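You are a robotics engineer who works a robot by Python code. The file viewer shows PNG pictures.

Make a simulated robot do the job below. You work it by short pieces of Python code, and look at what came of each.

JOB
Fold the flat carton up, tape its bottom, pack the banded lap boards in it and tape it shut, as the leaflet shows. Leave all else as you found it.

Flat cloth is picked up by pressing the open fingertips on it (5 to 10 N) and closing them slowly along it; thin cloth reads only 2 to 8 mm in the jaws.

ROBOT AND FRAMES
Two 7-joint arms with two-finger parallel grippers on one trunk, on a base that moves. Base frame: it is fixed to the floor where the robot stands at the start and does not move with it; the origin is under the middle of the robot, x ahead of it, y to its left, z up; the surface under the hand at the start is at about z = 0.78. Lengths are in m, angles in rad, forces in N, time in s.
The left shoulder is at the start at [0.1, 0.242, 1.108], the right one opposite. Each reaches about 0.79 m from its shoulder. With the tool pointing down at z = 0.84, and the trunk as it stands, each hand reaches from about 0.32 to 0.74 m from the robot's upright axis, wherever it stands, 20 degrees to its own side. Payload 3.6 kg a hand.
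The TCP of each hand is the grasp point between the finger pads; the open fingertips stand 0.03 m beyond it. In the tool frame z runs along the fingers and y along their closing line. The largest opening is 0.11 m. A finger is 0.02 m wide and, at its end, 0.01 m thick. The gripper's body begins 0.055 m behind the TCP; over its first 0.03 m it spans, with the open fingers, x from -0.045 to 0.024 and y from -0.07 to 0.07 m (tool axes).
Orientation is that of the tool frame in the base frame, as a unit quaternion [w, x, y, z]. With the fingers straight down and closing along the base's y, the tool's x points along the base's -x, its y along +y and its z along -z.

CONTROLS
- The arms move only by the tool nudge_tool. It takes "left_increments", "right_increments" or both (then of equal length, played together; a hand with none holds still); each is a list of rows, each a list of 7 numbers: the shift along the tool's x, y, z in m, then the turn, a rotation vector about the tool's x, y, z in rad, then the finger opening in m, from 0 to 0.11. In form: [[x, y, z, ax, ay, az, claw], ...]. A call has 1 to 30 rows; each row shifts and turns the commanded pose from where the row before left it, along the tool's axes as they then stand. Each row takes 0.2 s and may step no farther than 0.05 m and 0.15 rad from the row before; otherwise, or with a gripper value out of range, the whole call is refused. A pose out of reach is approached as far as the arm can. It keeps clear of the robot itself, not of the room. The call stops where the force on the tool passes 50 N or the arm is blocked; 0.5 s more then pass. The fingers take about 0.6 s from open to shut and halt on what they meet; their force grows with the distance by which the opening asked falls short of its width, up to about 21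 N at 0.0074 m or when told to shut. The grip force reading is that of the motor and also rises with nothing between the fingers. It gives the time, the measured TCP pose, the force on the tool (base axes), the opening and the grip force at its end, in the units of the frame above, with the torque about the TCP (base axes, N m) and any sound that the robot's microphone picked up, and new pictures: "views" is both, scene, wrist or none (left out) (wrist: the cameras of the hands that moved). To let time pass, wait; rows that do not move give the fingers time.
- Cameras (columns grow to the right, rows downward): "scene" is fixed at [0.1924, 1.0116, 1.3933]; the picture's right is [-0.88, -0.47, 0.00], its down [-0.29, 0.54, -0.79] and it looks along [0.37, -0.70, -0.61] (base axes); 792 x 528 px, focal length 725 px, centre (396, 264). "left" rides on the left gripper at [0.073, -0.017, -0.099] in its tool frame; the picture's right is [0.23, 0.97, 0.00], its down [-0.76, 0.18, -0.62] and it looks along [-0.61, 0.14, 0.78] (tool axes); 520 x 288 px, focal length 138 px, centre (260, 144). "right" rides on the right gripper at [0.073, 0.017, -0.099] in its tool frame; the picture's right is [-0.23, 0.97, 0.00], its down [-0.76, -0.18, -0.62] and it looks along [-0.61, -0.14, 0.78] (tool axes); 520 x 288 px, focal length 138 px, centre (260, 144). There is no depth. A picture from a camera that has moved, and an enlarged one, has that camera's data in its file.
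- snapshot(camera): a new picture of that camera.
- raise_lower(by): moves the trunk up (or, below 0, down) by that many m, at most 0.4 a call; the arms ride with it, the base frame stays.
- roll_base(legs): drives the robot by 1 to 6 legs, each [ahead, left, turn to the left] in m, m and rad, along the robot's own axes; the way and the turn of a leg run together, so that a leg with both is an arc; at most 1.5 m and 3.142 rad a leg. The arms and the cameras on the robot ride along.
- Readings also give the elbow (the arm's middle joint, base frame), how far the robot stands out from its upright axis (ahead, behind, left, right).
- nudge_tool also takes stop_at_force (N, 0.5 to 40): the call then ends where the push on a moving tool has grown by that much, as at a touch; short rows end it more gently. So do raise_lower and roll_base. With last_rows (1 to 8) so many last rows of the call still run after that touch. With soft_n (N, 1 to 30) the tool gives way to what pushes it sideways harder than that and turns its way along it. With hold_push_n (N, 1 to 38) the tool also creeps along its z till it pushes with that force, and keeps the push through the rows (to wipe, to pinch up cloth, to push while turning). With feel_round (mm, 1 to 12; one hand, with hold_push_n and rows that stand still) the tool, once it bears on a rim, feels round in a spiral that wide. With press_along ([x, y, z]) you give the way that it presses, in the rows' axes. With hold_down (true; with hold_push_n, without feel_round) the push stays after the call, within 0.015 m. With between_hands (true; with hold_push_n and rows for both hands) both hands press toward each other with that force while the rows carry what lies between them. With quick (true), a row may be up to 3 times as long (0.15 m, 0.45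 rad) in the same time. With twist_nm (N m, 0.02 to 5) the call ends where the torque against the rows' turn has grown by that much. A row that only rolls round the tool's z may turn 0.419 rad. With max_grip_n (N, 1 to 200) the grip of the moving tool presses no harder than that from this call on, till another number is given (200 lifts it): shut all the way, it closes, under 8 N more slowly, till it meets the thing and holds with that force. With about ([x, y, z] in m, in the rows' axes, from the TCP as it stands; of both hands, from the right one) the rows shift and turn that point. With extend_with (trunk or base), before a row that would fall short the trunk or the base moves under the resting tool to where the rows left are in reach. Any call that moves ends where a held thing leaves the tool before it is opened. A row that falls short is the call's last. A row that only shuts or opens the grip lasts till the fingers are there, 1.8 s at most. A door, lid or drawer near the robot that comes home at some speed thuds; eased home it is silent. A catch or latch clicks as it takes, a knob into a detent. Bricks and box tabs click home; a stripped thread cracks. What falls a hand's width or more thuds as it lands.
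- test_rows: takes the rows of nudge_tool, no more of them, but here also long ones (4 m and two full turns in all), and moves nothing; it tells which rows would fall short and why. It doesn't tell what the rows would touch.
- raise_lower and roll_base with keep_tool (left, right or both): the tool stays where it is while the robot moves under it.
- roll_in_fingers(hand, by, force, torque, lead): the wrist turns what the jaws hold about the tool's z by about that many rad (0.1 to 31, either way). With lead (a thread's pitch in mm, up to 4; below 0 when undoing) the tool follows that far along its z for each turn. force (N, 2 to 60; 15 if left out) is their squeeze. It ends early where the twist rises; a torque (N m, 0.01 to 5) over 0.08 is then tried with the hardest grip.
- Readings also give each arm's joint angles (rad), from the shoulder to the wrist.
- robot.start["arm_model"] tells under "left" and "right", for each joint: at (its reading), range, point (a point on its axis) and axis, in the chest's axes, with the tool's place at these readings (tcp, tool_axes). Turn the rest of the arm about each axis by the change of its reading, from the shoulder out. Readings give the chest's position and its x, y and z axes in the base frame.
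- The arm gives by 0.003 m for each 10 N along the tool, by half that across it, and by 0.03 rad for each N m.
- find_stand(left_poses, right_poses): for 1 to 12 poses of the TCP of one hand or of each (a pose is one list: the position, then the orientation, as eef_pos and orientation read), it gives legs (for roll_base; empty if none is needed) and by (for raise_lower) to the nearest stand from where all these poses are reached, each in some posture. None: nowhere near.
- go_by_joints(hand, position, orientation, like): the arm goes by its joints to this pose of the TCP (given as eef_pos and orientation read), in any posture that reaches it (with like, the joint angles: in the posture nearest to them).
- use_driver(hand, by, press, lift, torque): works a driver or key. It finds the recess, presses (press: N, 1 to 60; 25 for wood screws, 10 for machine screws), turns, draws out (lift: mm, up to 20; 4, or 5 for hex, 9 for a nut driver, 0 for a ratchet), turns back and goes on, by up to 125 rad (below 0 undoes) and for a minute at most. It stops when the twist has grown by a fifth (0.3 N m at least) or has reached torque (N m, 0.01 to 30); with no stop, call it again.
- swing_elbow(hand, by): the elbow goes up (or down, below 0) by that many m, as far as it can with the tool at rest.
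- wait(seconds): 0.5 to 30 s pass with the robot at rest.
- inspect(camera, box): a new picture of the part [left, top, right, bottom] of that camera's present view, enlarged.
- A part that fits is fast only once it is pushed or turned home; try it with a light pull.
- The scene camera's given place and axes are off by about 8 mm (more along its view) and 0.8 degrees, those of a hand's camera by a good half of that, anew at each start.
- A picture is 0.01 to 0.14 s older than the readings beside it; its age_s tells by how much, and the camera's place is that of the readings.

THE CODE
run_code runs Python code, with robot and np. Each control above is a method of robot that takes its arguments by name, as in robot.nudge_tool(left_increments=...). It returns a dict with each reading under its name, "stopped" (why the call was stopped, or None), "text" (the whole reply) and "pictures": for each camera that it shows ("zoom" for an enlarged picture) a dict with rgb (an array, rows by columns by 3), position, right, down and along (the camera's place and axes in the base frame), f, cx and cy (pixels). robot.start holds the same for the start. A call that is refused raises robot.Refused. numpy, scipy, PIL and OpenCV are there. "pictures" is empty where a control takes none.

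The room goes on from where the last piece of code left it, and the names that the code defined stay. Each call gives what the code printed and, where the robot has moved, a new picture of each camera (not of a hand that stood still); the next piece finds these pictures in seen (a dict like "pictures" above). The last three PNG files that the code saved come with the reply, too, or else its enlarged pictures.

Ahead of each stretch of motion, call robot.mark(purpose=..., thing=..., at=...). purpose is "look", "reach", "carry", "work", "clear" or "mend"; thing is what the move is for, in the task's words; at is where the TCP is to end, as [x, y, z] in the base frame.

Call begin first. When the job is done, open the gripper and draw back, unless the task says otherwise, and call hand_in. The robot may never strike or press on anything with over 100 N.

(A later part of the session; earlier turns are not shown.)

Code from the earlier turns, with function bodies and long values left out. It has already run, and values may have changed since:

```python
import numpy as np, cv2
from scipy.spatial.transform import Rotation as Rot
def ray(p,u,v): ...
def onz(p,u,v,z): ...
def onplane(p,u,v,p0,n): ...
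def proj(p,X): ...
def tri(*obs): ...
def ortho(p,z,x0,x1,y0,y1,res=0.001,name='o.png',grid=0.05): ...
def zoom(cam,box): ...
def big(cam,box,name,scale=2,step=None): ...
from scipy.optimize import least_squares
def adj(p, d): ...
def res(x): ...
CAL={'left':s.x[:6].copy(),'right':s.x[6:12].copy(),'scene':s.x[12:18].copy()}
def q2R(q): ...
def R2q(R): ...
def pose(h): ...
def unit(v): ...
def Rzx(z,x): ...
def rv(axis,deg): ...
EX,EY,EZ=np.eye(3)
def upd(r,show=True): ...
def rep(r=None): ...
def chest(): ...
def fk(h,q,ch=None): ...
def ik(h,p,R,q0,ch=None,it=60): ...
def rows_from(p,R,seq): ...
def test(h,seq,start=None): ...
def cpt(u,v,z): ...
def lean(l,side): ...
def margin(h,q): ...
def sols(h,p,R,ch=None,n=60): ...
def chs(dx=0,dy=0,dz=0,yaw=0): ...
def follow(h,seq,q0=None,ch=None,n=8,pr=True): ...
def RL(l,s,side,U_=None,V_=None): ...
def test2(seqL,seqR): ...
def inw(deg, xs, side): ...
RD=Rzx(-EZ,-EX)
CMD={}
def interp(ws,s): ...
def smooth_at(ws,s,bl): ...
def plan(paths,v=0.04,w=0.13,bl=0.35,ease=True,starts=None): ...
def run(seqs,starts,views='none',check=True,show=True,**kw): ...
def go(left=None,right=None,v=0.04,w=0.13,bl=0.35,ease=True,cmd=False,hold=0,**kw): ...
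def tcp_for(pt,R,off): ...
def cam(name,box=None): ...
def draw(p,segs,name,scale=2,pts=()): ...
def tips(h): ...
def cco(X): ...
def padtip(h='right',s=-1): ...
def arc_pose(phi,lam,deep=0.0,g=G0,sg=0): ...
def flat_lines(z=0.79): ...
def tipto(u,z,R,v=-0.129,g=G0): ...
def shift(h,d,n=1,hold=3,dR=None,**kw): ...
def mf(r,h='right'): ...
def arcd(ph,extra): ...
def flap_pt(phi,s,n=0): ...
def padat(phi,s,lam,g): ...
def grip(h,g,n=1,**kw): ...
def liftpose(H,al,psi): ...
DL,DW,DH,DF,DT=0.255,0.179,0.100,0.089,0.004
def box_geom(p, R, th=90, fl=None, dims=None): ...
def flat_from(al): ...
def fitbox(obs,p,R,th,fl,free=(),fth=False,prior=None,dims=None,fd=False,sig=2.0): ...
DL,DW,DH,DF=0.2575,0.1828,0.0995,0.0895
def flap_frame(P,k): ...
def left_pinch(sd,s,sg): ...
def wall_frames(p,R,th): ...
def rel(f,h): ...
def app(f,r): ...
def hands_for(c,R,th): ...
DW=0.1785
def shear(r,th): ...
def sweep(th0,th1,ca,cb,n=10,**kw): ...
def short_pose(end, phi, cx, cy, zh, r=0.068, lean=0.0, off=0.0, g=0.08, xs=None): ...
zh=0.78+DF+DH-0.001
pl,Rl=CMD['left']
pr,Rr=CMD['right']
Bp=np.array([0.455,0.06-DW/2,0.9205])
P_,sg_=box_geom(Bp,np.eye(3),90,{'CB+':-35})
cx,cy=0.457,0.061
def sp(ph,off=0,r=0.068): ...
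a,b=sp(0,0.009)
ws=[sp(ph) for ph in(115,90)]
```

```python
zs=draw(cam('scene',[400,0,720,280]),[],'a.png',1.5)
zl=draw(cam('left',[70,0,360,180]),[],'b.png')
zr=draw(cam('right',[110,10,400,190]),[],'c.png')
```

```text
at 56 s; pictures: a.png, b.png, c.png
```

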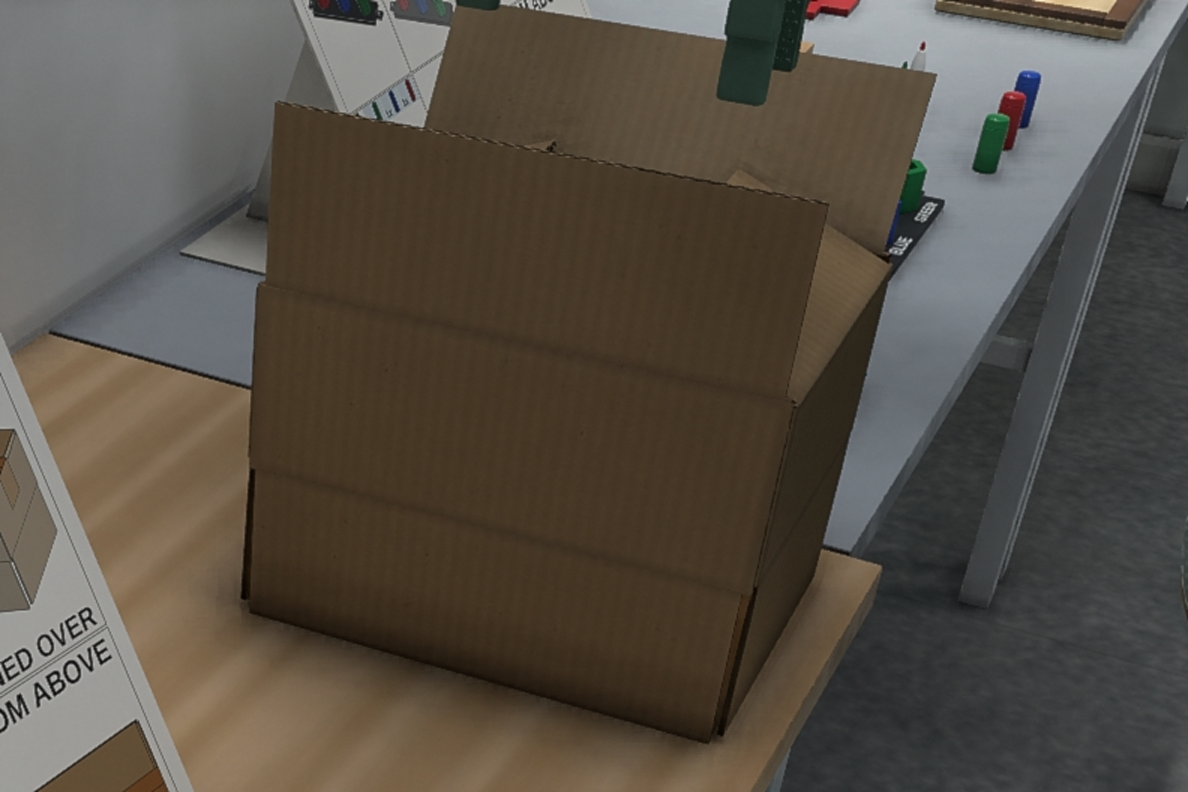

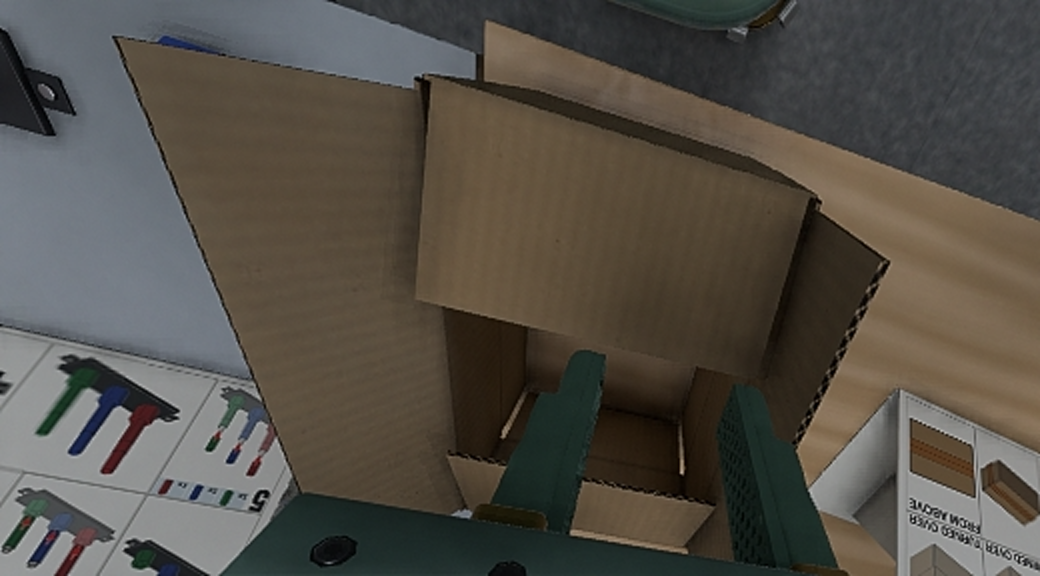

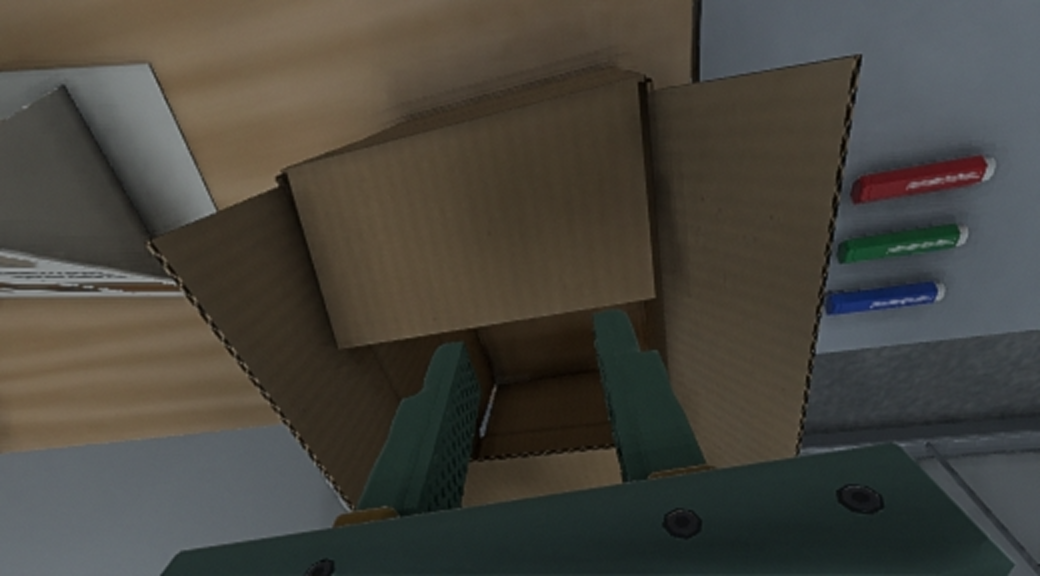

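```python
def fitbox2(obs,cams,p,R,th,fl,free,dims=None,fd=True,fc=True,onz_=None):
    dims=np.array(dims or (DL,DW,DH,DF)); names=list(cams); nf=len(free)
    def unpack(x):
        f=dict(fl); f.update({k:float(fl.get(k,0)+x[7+i]) for i,k in enumerate(free)})
        return p+x[:3],Rot.from_rotvec(x[3:6]).as_matrix()@R,th+x[6],f,tuple(dims+x[7+nf:11+nf])
    def res(x):
        p2,R2,t2,f,d=unpack(x); P,_=box_geom(p2,R2,t2,f,d); r=[]
        cs={n:adj(cams[n],x[11+nf+6*i:17+nf+6*i]) for i,n in enumerate(names)}
        for n,k,i,u,v in obs:
            c=cs[n]; X=P[k][i]; dist=(X-c['position'])@c['along']
            r+=list((proj(c,X)-[u,v])*dist/c['f']/0.002)
        r+=list(x[:2]/0.1)+[x[2]/0.003]+list(x[3:5]/0.02)+[x[5]]+[x[6]/10]+list(x[7:7+nf]/60)+list(x[7+nf:11+nf]/(0.004 if fd else 1e-5))
        for i in range(len(names)): r+=list(x[11+nf+6*i:14+nf+6*i]/(0.008 if fc else 1e-5))+list(x[14+nf+6*i:17+nf+6*i]/(0.003 if fc else 1e-5))
        return np.array(r)
    s=least_squares(res,np.zeros(11+nf+6*len(names))); out=unpack(s.x)
    print('resid mm',(s.fun[:2*len(obs)]*2).round(1)); print('p',out[0],'euler',Rot.from_matrix(out[1]).as_euler('xyz',degrees=True).round(1),'th',round(out[2],1),{k:round(v,1) for k,v in out[3].items()},np.round(out[4],4))
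    if fc: print(dict(zip(names,s.x[11+nf:].reshape(-1,6))))
    t=np.radians(out[2]); print('centre',out[0]+out[1]@(out[4][1]/2*np.array([np.cos(t),np.sin(t),0])))
    return out,dict(zip(names,s.x[11+nf:].reshape(-1,6)))
ob=[('scene','AD+',1,276,102),('scene','AD+',2,828,204),('scene','AD-',1,251,610),('scene','AD-',2,708,740),('scene','CB+',1,936,74),('scene','DC+',2,740,171),('scene','BA+',1,552,143),('scene','DC+',3,886,262),('scene','AD+',3,790,400),('scene','AD+',0,266,284),
('left','CB+',1,116,38),('left','AD+',2,884,262),('left','DC+',2,416,298),('left','DC+',1,762,378),('left','DC+',3,430,80),('left','DC+',0,810,201),('left','BA+',1,450,455),('left','BA+',2,714,505),('left','CB+',0,415,89),
('right','CB+',2,857,57),('right','AD+',1,153,239),('right','BA+',1,655,296),('right','BA+',2,338,348),('right','BA+',0,638,84),('right','BA+',3,288,176),('right','CB+',3,652,90)]
B,dc=fitbox2(ob,{'scene':zs,'left':zl,'right':zr},Bp,np.eye(3),90,{'CB+':-35,'DC+':60,'BA+':60},('CB+','AD+','DC+','BA+','AD-'))
import os; print(sorted(os.listdir('.'))[-12:])
```

```text
resid mm [-0.7  1.2 -0.2  0.7 -0.4 -0.1  1.7  0.6  0.4  1.7 -0.9 -1.   1.  -0.2  0.6 -0.6 -1.7 -1.7 -0.2 -0.8  1.1 -0.7 -0.1 -1.5 -0.4  0.8 -2.1  0.7 -0.5
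  1.1  0.5 -1.3 -2.3 -0.2  1.6 -0.3  1.7  0.2 -0.3 -0.3  0.4 -0.8  0.8  0.1  0.7  0.4  0.6  0.3 -1.3 -0.6 -1.7  0.8]
p [ 0.4566 -0.0311  0.9227] euler [0.  0.2 0.6] th 88.2 {'CB+': -32.5, 'DC+': 68.8, 'BA+': 69.8, 'AD+': 0.8, 'AD-': -0.8} [0.2602 0.1799 0.1008 0.0878]
{'scene': array([ 0.0034, -0.0015, -0.0044, -0.0009, -0.0007,  0.0001]), 'left': array([-0.0014, -0.0015, -0.0019, -0.0016, -0.0026,  0.0007]), 'right': array([-0.001 , -0.004 , -0.0012, -0.0018, -0.0002,  0.0006])}
centre [0.4585 0.0588 0.9227]
['.mark', '.new', '.shown', 'a.png', 'b.png', 'c.png', 'now.json', 'o1.png', 'o2.png', 'o3.png', 'pics', 'printed.txt']
at 56 s; pictures: none, as the robot has not moved
```

```python
for n in dc: CAL[n]=CAL[n]+dc[n]
DL,DW,DH,DF=0.259,0.179,0.1005,0.0885
def long_pose(side,phi,c,zh,r,lean=45,off=0.0,dx=0.0,yaw=0.0,xs=None):
    a=np.radians(phi); Rz=rv(EZ,yaw); hinge=np.array([dx,side*0.089,0])
    f=np.array([0,-side*np.sin(a),np.cos(a)]); n=np.array([0,side*np.cos(a),np.sin(a)])
    R=inw(lean,xs or -side,side); cands=[0.03*R[:,2]+s*0.0105*R[:,1] for s in(1,-1)]
    w=1/(1+np.exp(np.clip((cands[0]-cands[1])@n/0.002,-30,30))); k=w*cands[0]+(1-w)*cands[1]
    p=hinge+f*r+n*(DT+off)-k
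    return (np.array([c[0],c[1],zh])+Rz@p,Rz@R,0.0)
c=(0.4585,0.0588); zh=0.973
aL=long_pose(1,0,c,zh,0.08,off=0.008); aR=long_pose(-1,-32,c,zh,0.08,off=0.008)
print(aL[0],aR[0])
r=go(left=[(np.array([0.43,0.16,1.125]),inw(25,-1,1),0.01),(aL[0]+[0,0.012,0.03],aL[1],0),aL],right=[(np.array([0.49,-0.08,1.115]),inw(28,1,-1),0.01),(aR[0]+[0,-0.014,0.03],aR[1],0),aR],cmd=True,v=0.03)
if r and not r['stopped']:
    pl=[(0,0.08),(0,0.08),(0,0.08),(5,0.077),(12,0.074),(20,0.071),(28,0.068)]
    pr=[(-32,0.08),(-20,0.08),(-8,0.08),(3,0.077),(12,0.074),(20,0.071),(28,0.068)]
    L_=[long_pose(1,ph,c,zh,rr) for ph,rr in pl]; R_=[long_pose(-1,ph,c,zh,rr) for ph,rr in pr]
    robot.mark(purpose='work',thing='long bottom flaps of the carton (fold them in)',at=list(map(float,long_pose(1,90,c,zh,0.06)[0])))
    r=go(left=L_,right=R_,cmd=True,v=0.01,bl=0,hold=3,stop_at_force=14)
```

```text
[0.4585 0.1884 1.0668] [ 0.4585 -0.1114  1.0483]
t 58.1 stopped: None
  left [0.4577 0.1892 1.0686] z [-0.003 -0.707 -0.707] x [-1.     0.004  0.   ] F [0.5, 0.7, -1.1] T [0.0, 0.0, 0.0] gap 0.0001 15.7 q [ 1.38  1.07 -1.19  1.88  2.43 -1.38  1.08]
  right [ 0.4593 -0.1119  1.0501] z [-0.001  0.707 -0.707] x [ 1.    -0.004 -0.006] F [-0.3, -0.5, 0.0] T [-0.02, 0.02, 0.02] gap 0.0 16.2 q [ 1.17  0.83 -0.97  1.92 -1.8   1.44  0.52]
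  * left joints allow a turn about the tool's z of [5.061, -2.094]
  * right joints allow a turn about the tool's z of [2.967, -3.491]
   err left [-0.8  0.8  1.8] mm [-0.   0.  -0.3] deg; rows 9
   err right [ 0.8 -0.5  1.8] mm [ 0.   0.3 -0.2] deg; rows 9
t 61.6 stopped: stopped in row 9 (right hand): the force on the tool changed by as much as was asked; the commanded pose now lies on the row's line, as far along as the tool got
  left [0.4579 0.1723 1.0647] z [-0.001 -0.706 -0.708] x [-1.     0.002 -0.001] F [0.7, 2.9, 2.7] T [0.0, -0.02, 0.0] gap 0.0001 15.6 q [ 1.38  1.03 -1.2   1.89  2.39 -1.35  1.12]
  right [ 0.459  -0.0534  1.0646] z [ 0.001  0.704 -0.71 ] x [ 1.    -0.007 -0.005] F [0.1, -3.9, -0.5] T [-0.05, -0.01, -0.02] gap 0.0 15.5 q [ 1.24  0.67 -1.02  1.9  -1.89  1.44  0.68]
  * left joints allow a turn about the tool's z of [5.061, -2.443]
  * right joints allow a turn about the tool's z of [2.793, -3.665]
  * stopped in row 9 (right hand) the force on the tool changed by as much as was asked; the commanded pose now lies on the row's line, as far along as the tool got
   err left [-0.6 24.9 15.3] mm [ 0.1 -0.  -0.1] deg; rows 14
   err right [  0.5 -23.6  15.2] mm [-0.2  0.3 -0.4] deg; rows 14
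at 62 s; pictures: scene, right, left
```

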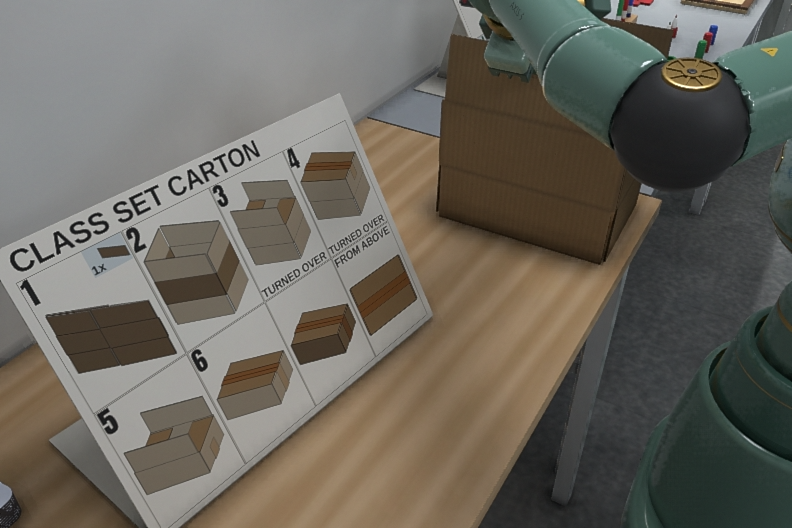

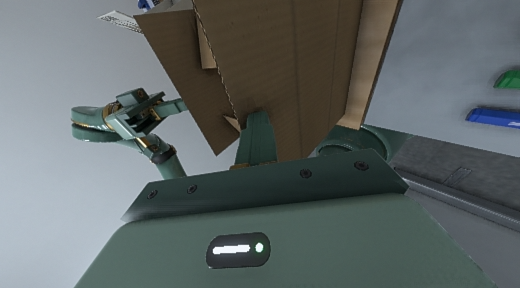

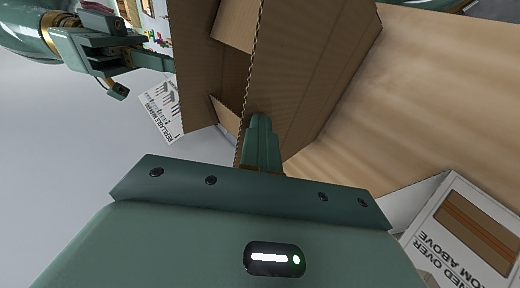

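```python
RLY=Rzx(-EZ,EY)
robot.mark(purpose='mend',thing='short bottom flaps of the carton (hold them down)',at=[0.4585,0.084,1.0])
pl,Rl=CMD['left']
r=go(left=[(pl+[0,0.022,0.008],Rl,0.0)],right=[long_pose(-1,-16,c,zh,0.083,lean=50)],cmd=True,v=0.012)
r=go(left=[(np.array([0.458,0.18,1.115]),rv(EZ,-25)@inw(25,-1,1),0.05),(np.array([0.4585,0.095,1.125]),rv(EZ,-80)@RD,0.11),(np.array([0.4585,0.084,1.06]),RLY,0.11)],cmd=True,hold=1)
P_,sg_=box_geom(B[0],B[1],B[2],{'CB+':-15,'DC+':69,'BA+':69})
zs=draw(cam('scene',[400,0,720,280]),sg_,'a.png',1.5)
zl=draw(cam('left',[60,0,460,220]),sg_+tips('left'),'b.png')
```

```text
t 62.9 stopped: None
  left [0.4567 0.1935 1.0728] z [-0.003 -0.707 -0.707] x [-1.     0.004  0.   ] F [0.3, 0.2, 0.4] T [0.01, 0.02, 0.02] gap 0.0001 15.8 q [ 1.38  1.08 -1.18  1.88  2.45 -1.4   1.08]
  right [ 0.4592 -0.0853  1.0616] z [-0.003  0.765 -0.644] x [ 1.     0.004 -0.   ] F [0.8, -0.5, 0.3] T [0.01, 0.02, -0.01] gap 0.0 15.8 q [ 1.15  0.77 -0.94  1.91 -1.78  1.39  0.55]
  * left joints allow a turn about the tool's z of [5.061, -2.094]
  * right joints allow a turn about the tool's z of [2.967, -3.491]
   err left [-1.2 -0.8  0.1] mm [-0.1  0.1 -0.1] deg; rows 4
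   err right [ 0.7  1.4 -1.3] mm [-0.1  0.   0.3] deg; rows 4
t 66.4 stopped: None
  left [0.4586 0.0836 1.062 ] z [-0.003  0.    -1.   ] x [0. 1. 0.] F [0.5, 0.3, 0.4] T [0.02, 0.0, 0.0] gap 0.1101 0.2 q [ 1.58  0.43 -1.29  1.77  2.35 -2.29  0.58]
  right [ 0.4593 -0.0855  1.0618] z [-0.003  0.765 -0.644] x [ 1.     0.004 -0.   ] F [0.3, 0.0, -0.9] T [0.0, -0.03, 0.02] gap 0.0 16.4 q [ 1.15  0.77 -0.94  1.91 -1.78  1.39  0.55]
  * left joints allow a turn about the tool's z of [3.84, -3.491]
   err left [ 0.1 -0.4  2. ] mm [-0.   0.2 -0. ] deg; rows 17
at 66 s; pictures: scene, right, left, a.png, b.png
```

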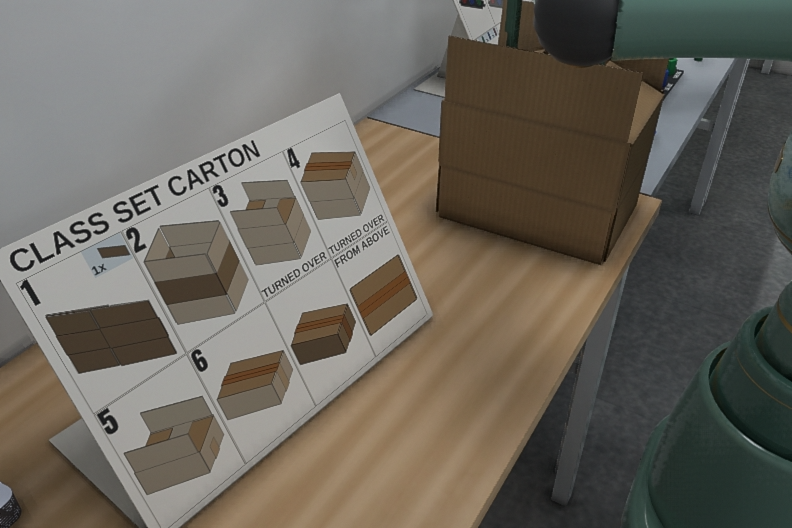

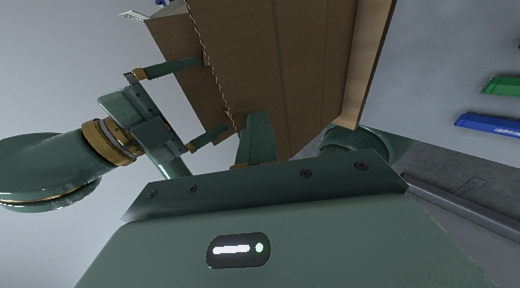

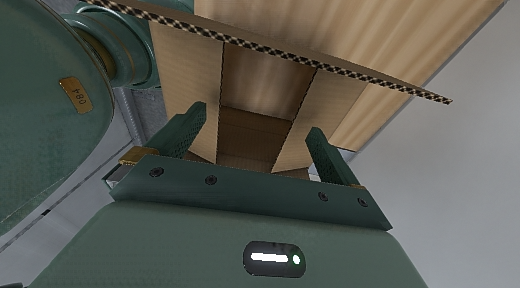

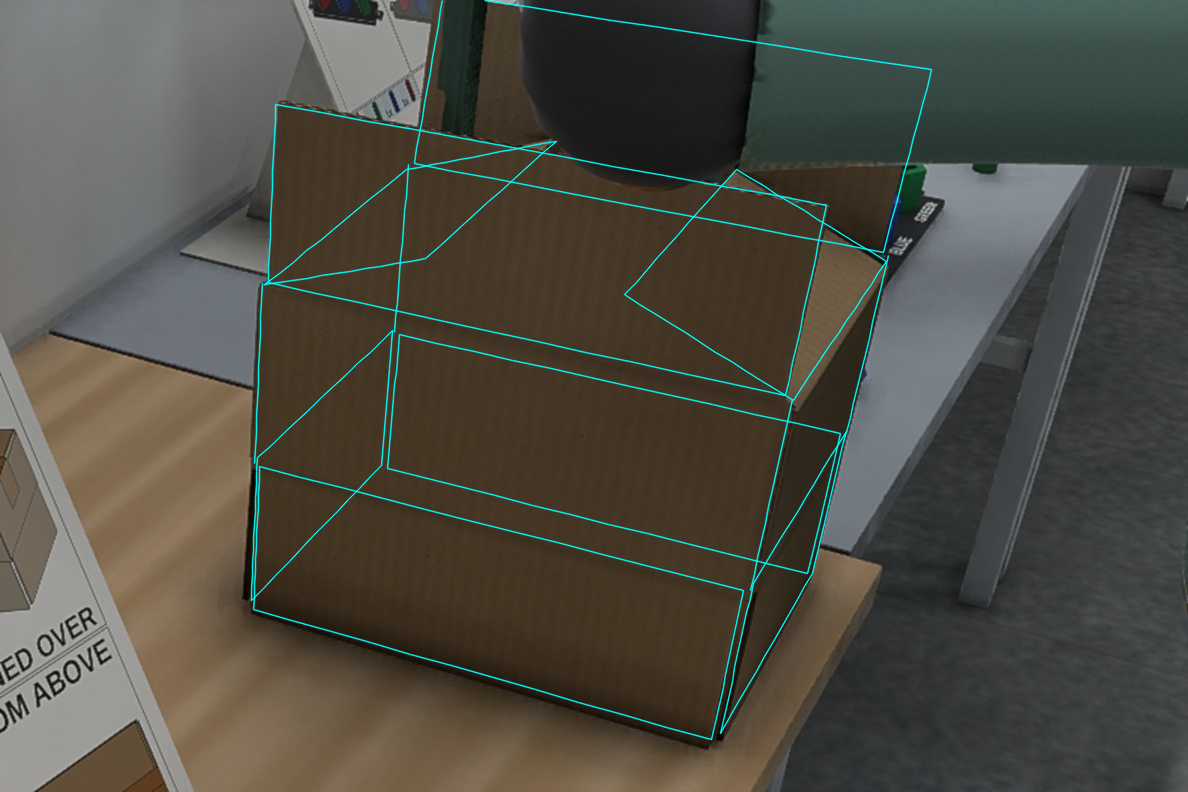

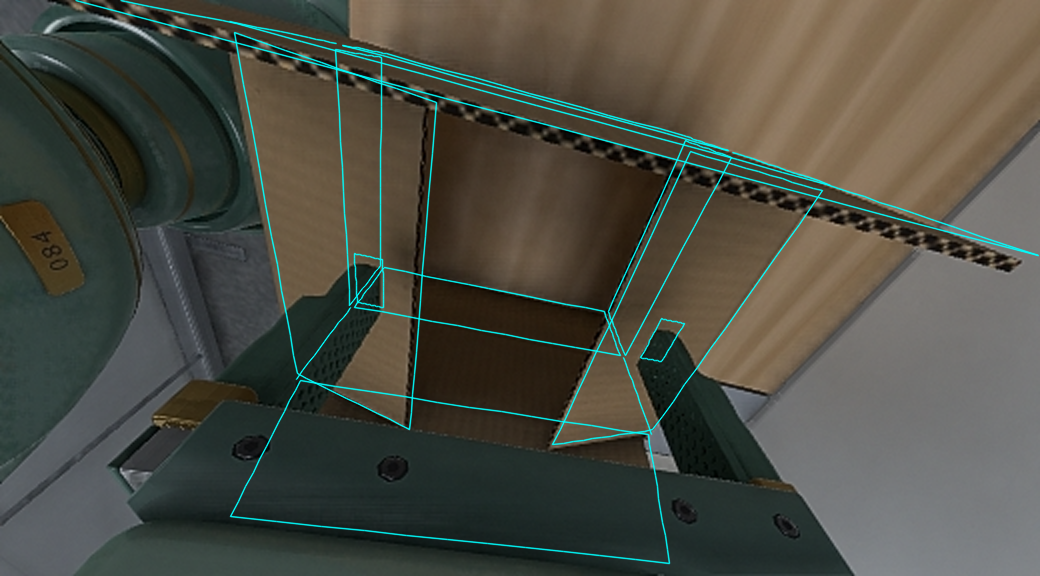

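```python
r=go(left=[(np.array([0.4575,0.084,0.994]),RLY,0.11)],cmd=True,v=0.02,hold=3)
robot.mark(purpose='work',thing='right long bottom flap of the carton (fold it in)',at=list(map(float,long_pose(-1,55,c,zh,0.06,lean=52)[0])))
R_=[long_pose(-1,ph,c,zh,rr,lean=52) for ph,rr in[(-13,0.083),(-5,0.081),(3,0.077),(11,0.073),(20,0.069),(30,0.065),(42,0.062),(55,0.06)]]
r=go(right=R_,cmd=True,v=0.009,bl=0,hold=3,stop_at_force=14)
```

```text
t 68.1 stopped: None
  left [0.4574 0.0837 0.9949] z [-0.003 -0.003 -1.   ] x [-0.003  1.    -0.003] F [0.4, -0.6, 1.6] T [0.0, 0.02, -0.01] gap 0.1101 0.1 q [ 1.39  0.43 -1.26  1.78  2.14 -2.24  0.52]
  right [ 0.4591 -0.0855  1.0617] z [-0.003  0.765 -0.644] x [ 1.     0.004 -0.   ] F [1.0, 0.3, 0.1] T [0.01, 0.04, 0.0] gap 0.0 15.9 q [ 1.15  0.77 -0.94  1.91 -1.78  1.39  0.55]
  * left_mean force [-0.41, -0.45, 2.51]
  * right_mean force [-0.15, 0.31, -0.04]
  * left joints allow a turn about the tool's z of [3.84, -3.316]
   err left [-0.1 -0.3  0.9] mm [-0.2  0.2  0.2] deg; rows 8
t 72.6 stopped: None
  left [0.4572 0.0833 0.9948] z [-0.003 -0.    -1.   ] x [-0.003  1.     0.   ] F [0.6, 1.9, 1.6] T [0.05, -0.02, 0.02] gap 0.1101 0.0 q [ 1.39  0.43 -1.27  1.78  2.14 -2.25  0.52]
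  right [ 0.4586 -0.0032  1.0383] z [-0.002  0.787 -0.616] x [1.    0.004 0.002] F [-0.1, -4.5, 4.0] T [-0.03, 0.01, 0.04] gap 0.0 16.2 q [ 1.13  0.56 -1.02  1.85 -1.92  1.28  0.7 ]
  * left_mean force [-0.35, 2.59, 2.25]
  * right_mean force [0.15, -4.89, 4.59]
  * right joints allow a turn about the tool's z of [2.793, -3.665]
   err right [ 0.1 -2.1  1.6] mm [-0.  -0.1  0.2] deg; rows 15
at 73 s; pictures: scene, right, left
```

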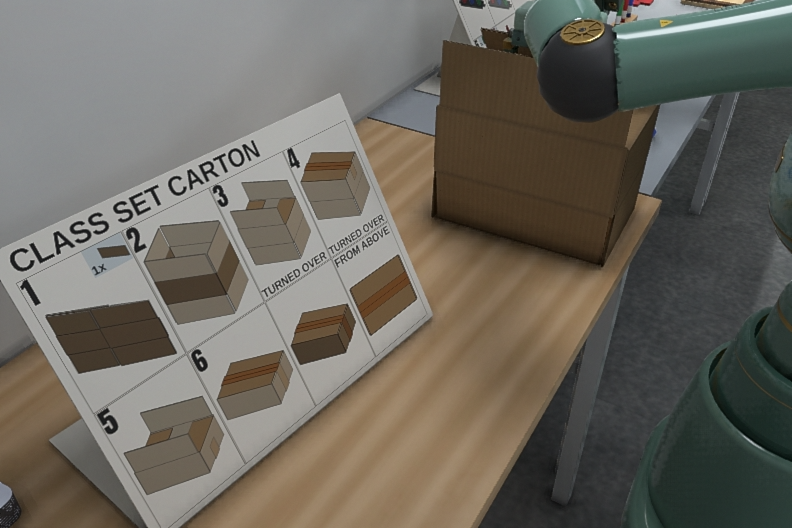

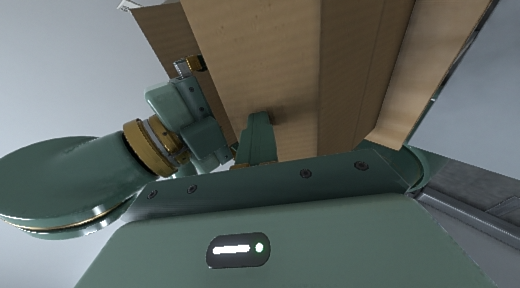

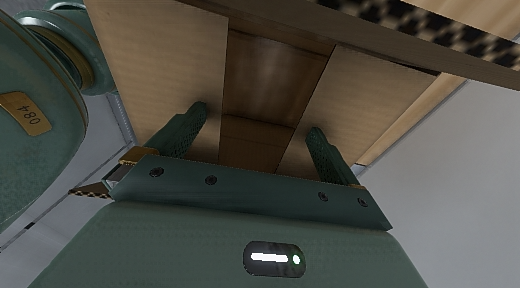

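```python
P_,sg_=box_geom(B[0],B[1],B[2],{'CB+':55,'DC+':95,'BA+':95})
zs=draw(cam('scene',[400,0,720,280]),sg_,'a.png',1.5)
zl=draw(cam('left'),sg_+tips('left'),'b.png')
zr=draw(cam('right'),sg_+tips('right'),'c.png')
```

```text
at 73 s; pictures: a.png, b.png, c.png
```

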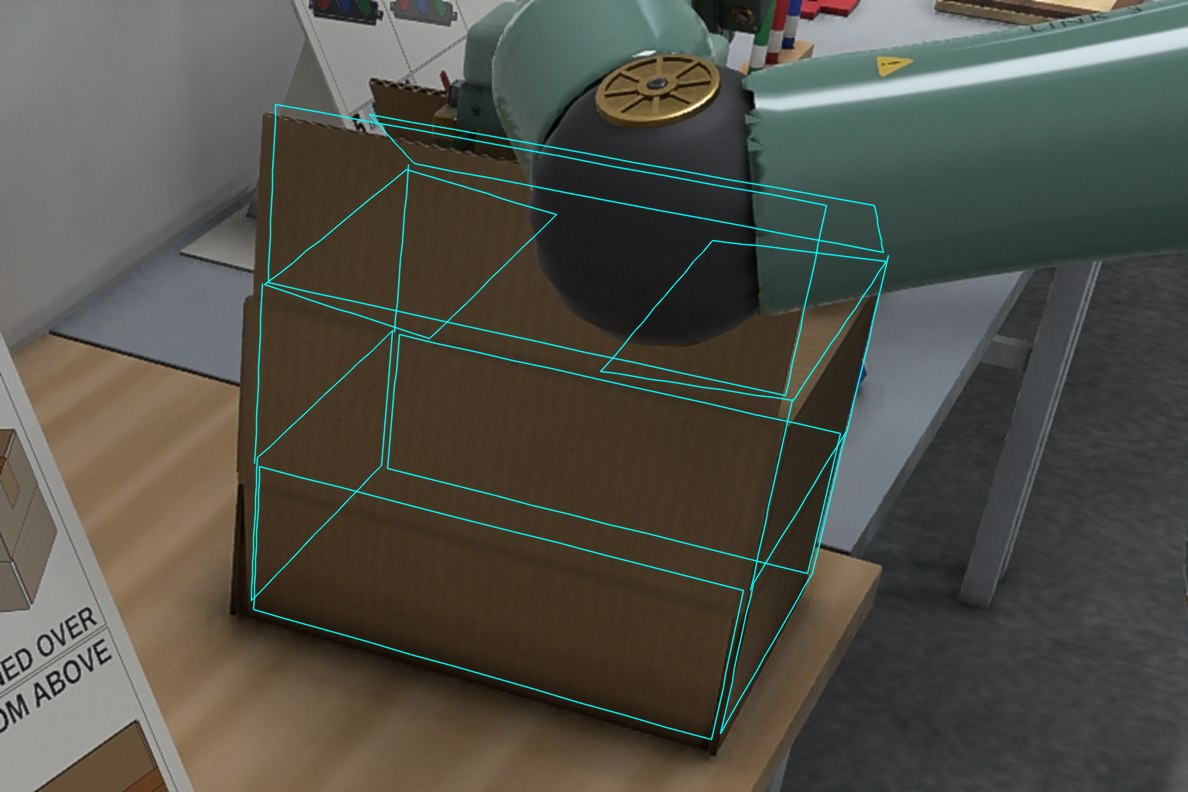

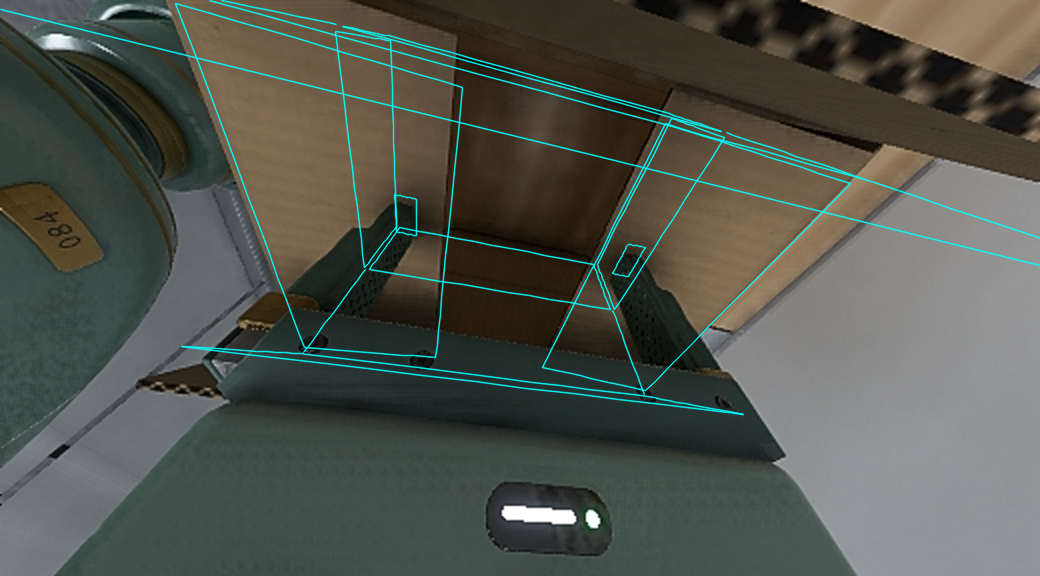

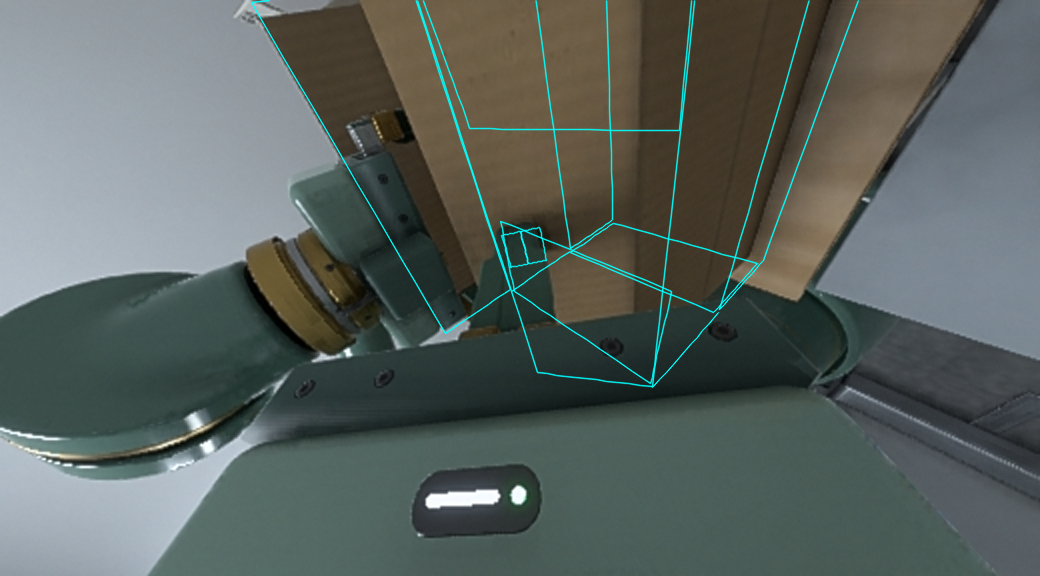

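```python
c=(0.4585,0.079); zh=0.972
def long_pose2(side,phi,c,zh,r,lean=45,off=0.0,g=0.08,yaw=0.0,up=False):
    a=np.radians(phi); l=np.radians(lean); Rz=rv(EZ,yaw); hinge=np.array([0,side*0.089,0])
    f=np.array([0,-side*np.sin(a),np.cos(a)]); n=np.array([0,side*np.cos(a),np.sin(a)])
    R=Rzx([0,-side*np.sin(l),-np.cos(l)],[0,-side if up else side,0]); cands=[0.026*R[:,2]+s*0.006*R[:,0] for s in(1,-1)]
    w=1/(1+np.exp(np.clip((cands[0]-cands[1])@n/0.002,-30,30))); k=w*cands[0]+(1-w)*cands[1]
    p=hinge+f*r+n*(DT+0.004+off)-k
    return (np.array([c[0],c[1],zh])+Rz@p,Rz@R,g)
robot.mark(purpose='work',thing='right long bottom flap of the carton (fold it flat)',at=list(map(float,long_pose(-1,89,c,zh,0.046,lean=48)[0])))
r=go(left=[(np.array([0.458,0.09,1.04]),RLY,0.11),(np.array([0.458,0.115,1.10]),RLY,0.10)],cmd=True,v=0.03)
aL=long_pose2(1,0,c,zh,0.08,lean=35,off=0.014)
L_=[(np.array([0.458,0.15,1.12]),long_pose2(1,0,c,zh,0.08,lean=8)[1],0.09),(np.array([0.458,0.19,1.12]),long_pose2(1,0,c,zh,0.08,lean=18)[1],0.08),(aL[0]+[0,0.006,0.025],long_pose2(1,0,c,zh,0.08,lean=28)[1],0.08),aL]
R_=[long_pose(-1,ph,c,zh,0.046,lean=ln) for ph,ln in[(50,52),(63,51),(76,50),(88,48)]]
r=go(left=L_,right=R_,cmd=True,v=0.018,bl=0.3,hold=3)
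P_,sg_=box_geom(np.array([c[0],c[1]-0.0895,0.921]),np.eye(3),90,{'CB+':88,'DC+':90,'BA+':90})
zs=draw(cam('scene',[400,0,720,280]),sg_,'a.png',1.5)
zr=draw(cam('right'),sg_+tips('right'),'c.png')
```

```text
t 74.3 stopped: None
  left [0.4572 0.1129 1.0999] z [-0.003 -0.003 -1.   ] x [ 0.006  1.    -0.003] F [-0.1, -0.6, -0.3] T [-0.02, 0.02, 0.01] gap 0.1 0.0 q [ 1.68  0.52 -1.29  1.79  2.48 -2.33  0.56]
  right [ 0.4582 -0.0014  1.0374] z [-0.001  0.79  -0.613] x [1.    0.002 0.001] F [0.6, -2.0, 5.8] T [0.09, 0.08, 0.03] gap 0.0 15.6 q [ 1.13  0.56 -1.02  1.85 -1.92  1.28  0.7 ]
  * left joints allow a turn about the tool's z of [3.84, -3.491]
   err left [-0.8 -2.1 -0.1] mm [-0.2  0.2 -0.3] deg; rows 5
t 77.0 stopped: None
  left [0.4575 0.2085 1.0694] z [-0.004 -0.58  -0.814] x [-0.001  0.815 -0.58 ] F [-0.3, 1.0, 0.2] T [0.0, -0.02, -0.02] gap 0.0798 0.0 q [ 1.05  0.89 -0.65  1.88  2.36 -1.94 -0.09]
  right [0.4593 0.0211 1.0062] z [ 0.002  0.749 -0.662] x [ 1.    -0.001  0.002] F [0.6, -1.5, 6.4] T [0.08, 0.02, -0.01] gap 0.0 15.8 q [ 1.13  0.49 -1.1   1.8  -2.    1.26  0.74]
  * left_mean force [0.07, 0.11, -0.3]
  * right_mean force [0.09, -1.9, 6.67]
  * left joints allow a turn about the tool's z of [3.491, -3.491]
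  * right joints allow a turn about the tool's z of [2.793, -3.84]
   err left [-1.  -1.3 -0.5] mm [-0.5  0.2 -0.1] deg; rows 13
   err right [0.8 0.5 0.7] mm [ 0.5 -0.1 -0. ] deg; rows 13
at 77 s; pictures: scene, right, left, a.png, c.png
```

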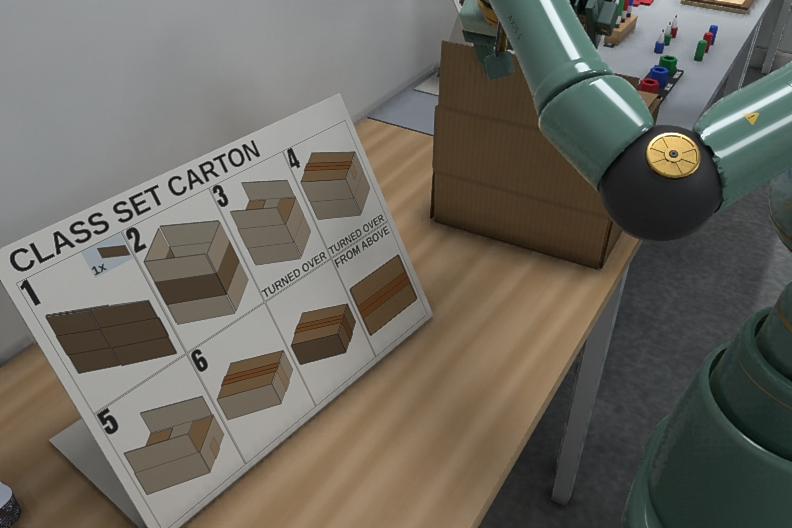

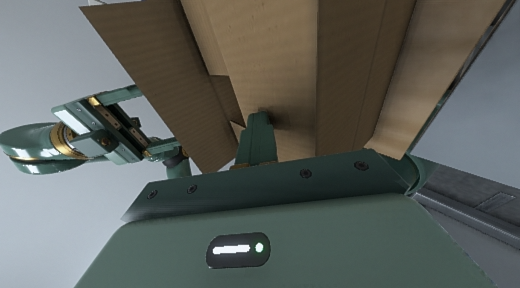

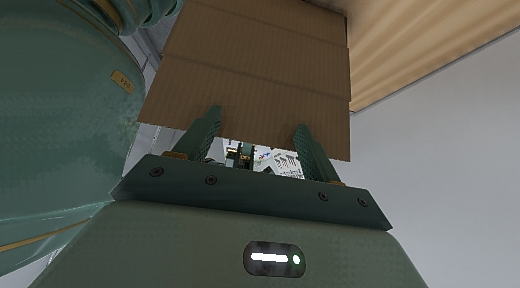

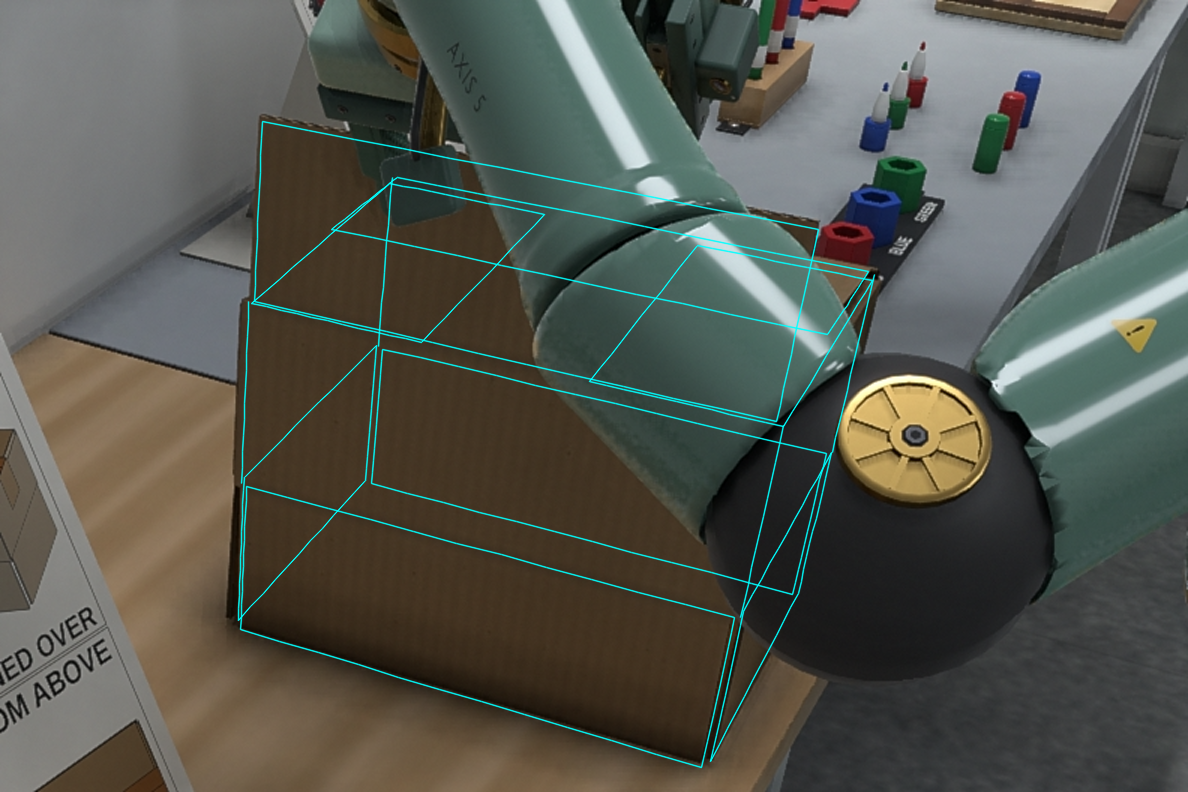

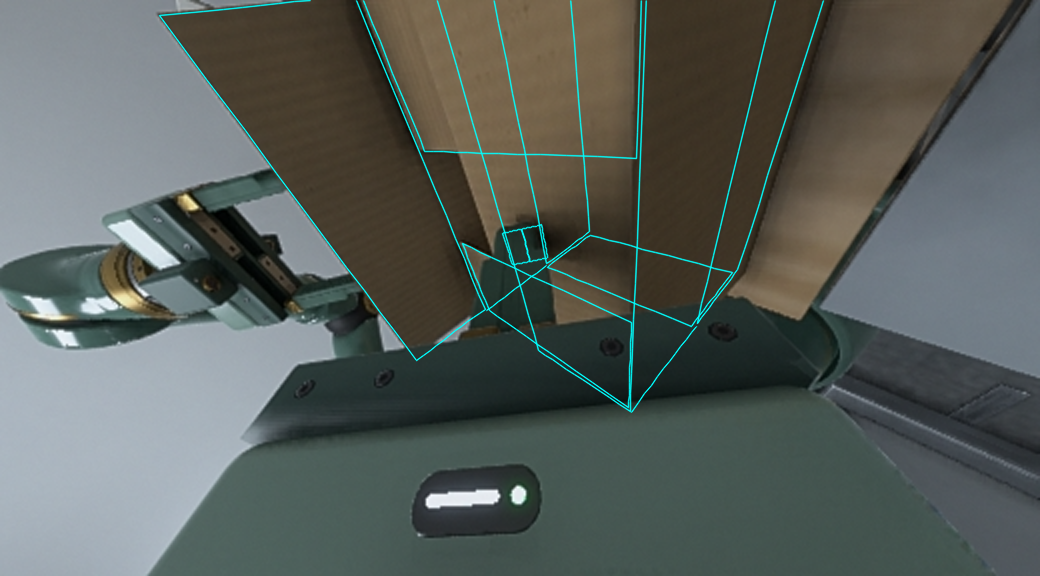

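```python
L_=[long_pose2(1,ph,c,zh,rr,lean=ln) for ph,rr,ln in[(0,0.08,35),(6,0.077,35),(14,0.073,35),(24,0.07,35),(36,0.067,35),(50,0.065,35),(64,0.064,35),(77,0.063,35),(88,0.063,35)]]
robot.mark(purpose='work',thing='left long bottom flap of the carton (fold it flat)',at=list(map(float,L_[-1][0])))
r=go(left=L_,cmd=True,v=0.011,bl=0,hold=3)
zs=draw(cam('scene',[400,0,720,280]),sg_,'a.png',1.5)
zr=draw(cam('right'),tips('right'),'c.png')
```

```text
t 80.3 stopped: None
  left [0.4582 0.115  1.0094] z [ 0.    -0.577 -0.817] x [ 0.     0.817 -0.577] F [-0.9, 3.4, 5.5] T [0.06, -0.05, 0.01] gap 0.0798 0.1 q [ 0.97  0.66 -0.74  1.91  2.05 -1.83 -0.02]
  right [0.4579 0.0187 1.0056] z [ 0.003  0.747 -0.665] x [1.    0.    0.004] F [1.6, -3.6, 3.8] T [-0.04, -0.05, -0.02] gap 0.0 16.6 q [ 1.14  0.49 -1.1   1.81 -2.01  1.26  0.74]
  * left_mean force [-0.29, 2.43, 5.0]
  * right_mean force [1.07, -3.6, 4.38]
  * left joints allow a turn about the tool's z of [3.491, -3.316]
   err left [-0.3 -0.7  2.7] mm [-0.2  0.   0. ] deg; rows 16
at 80 s; pictures: scene, left, a.png, c.png
```

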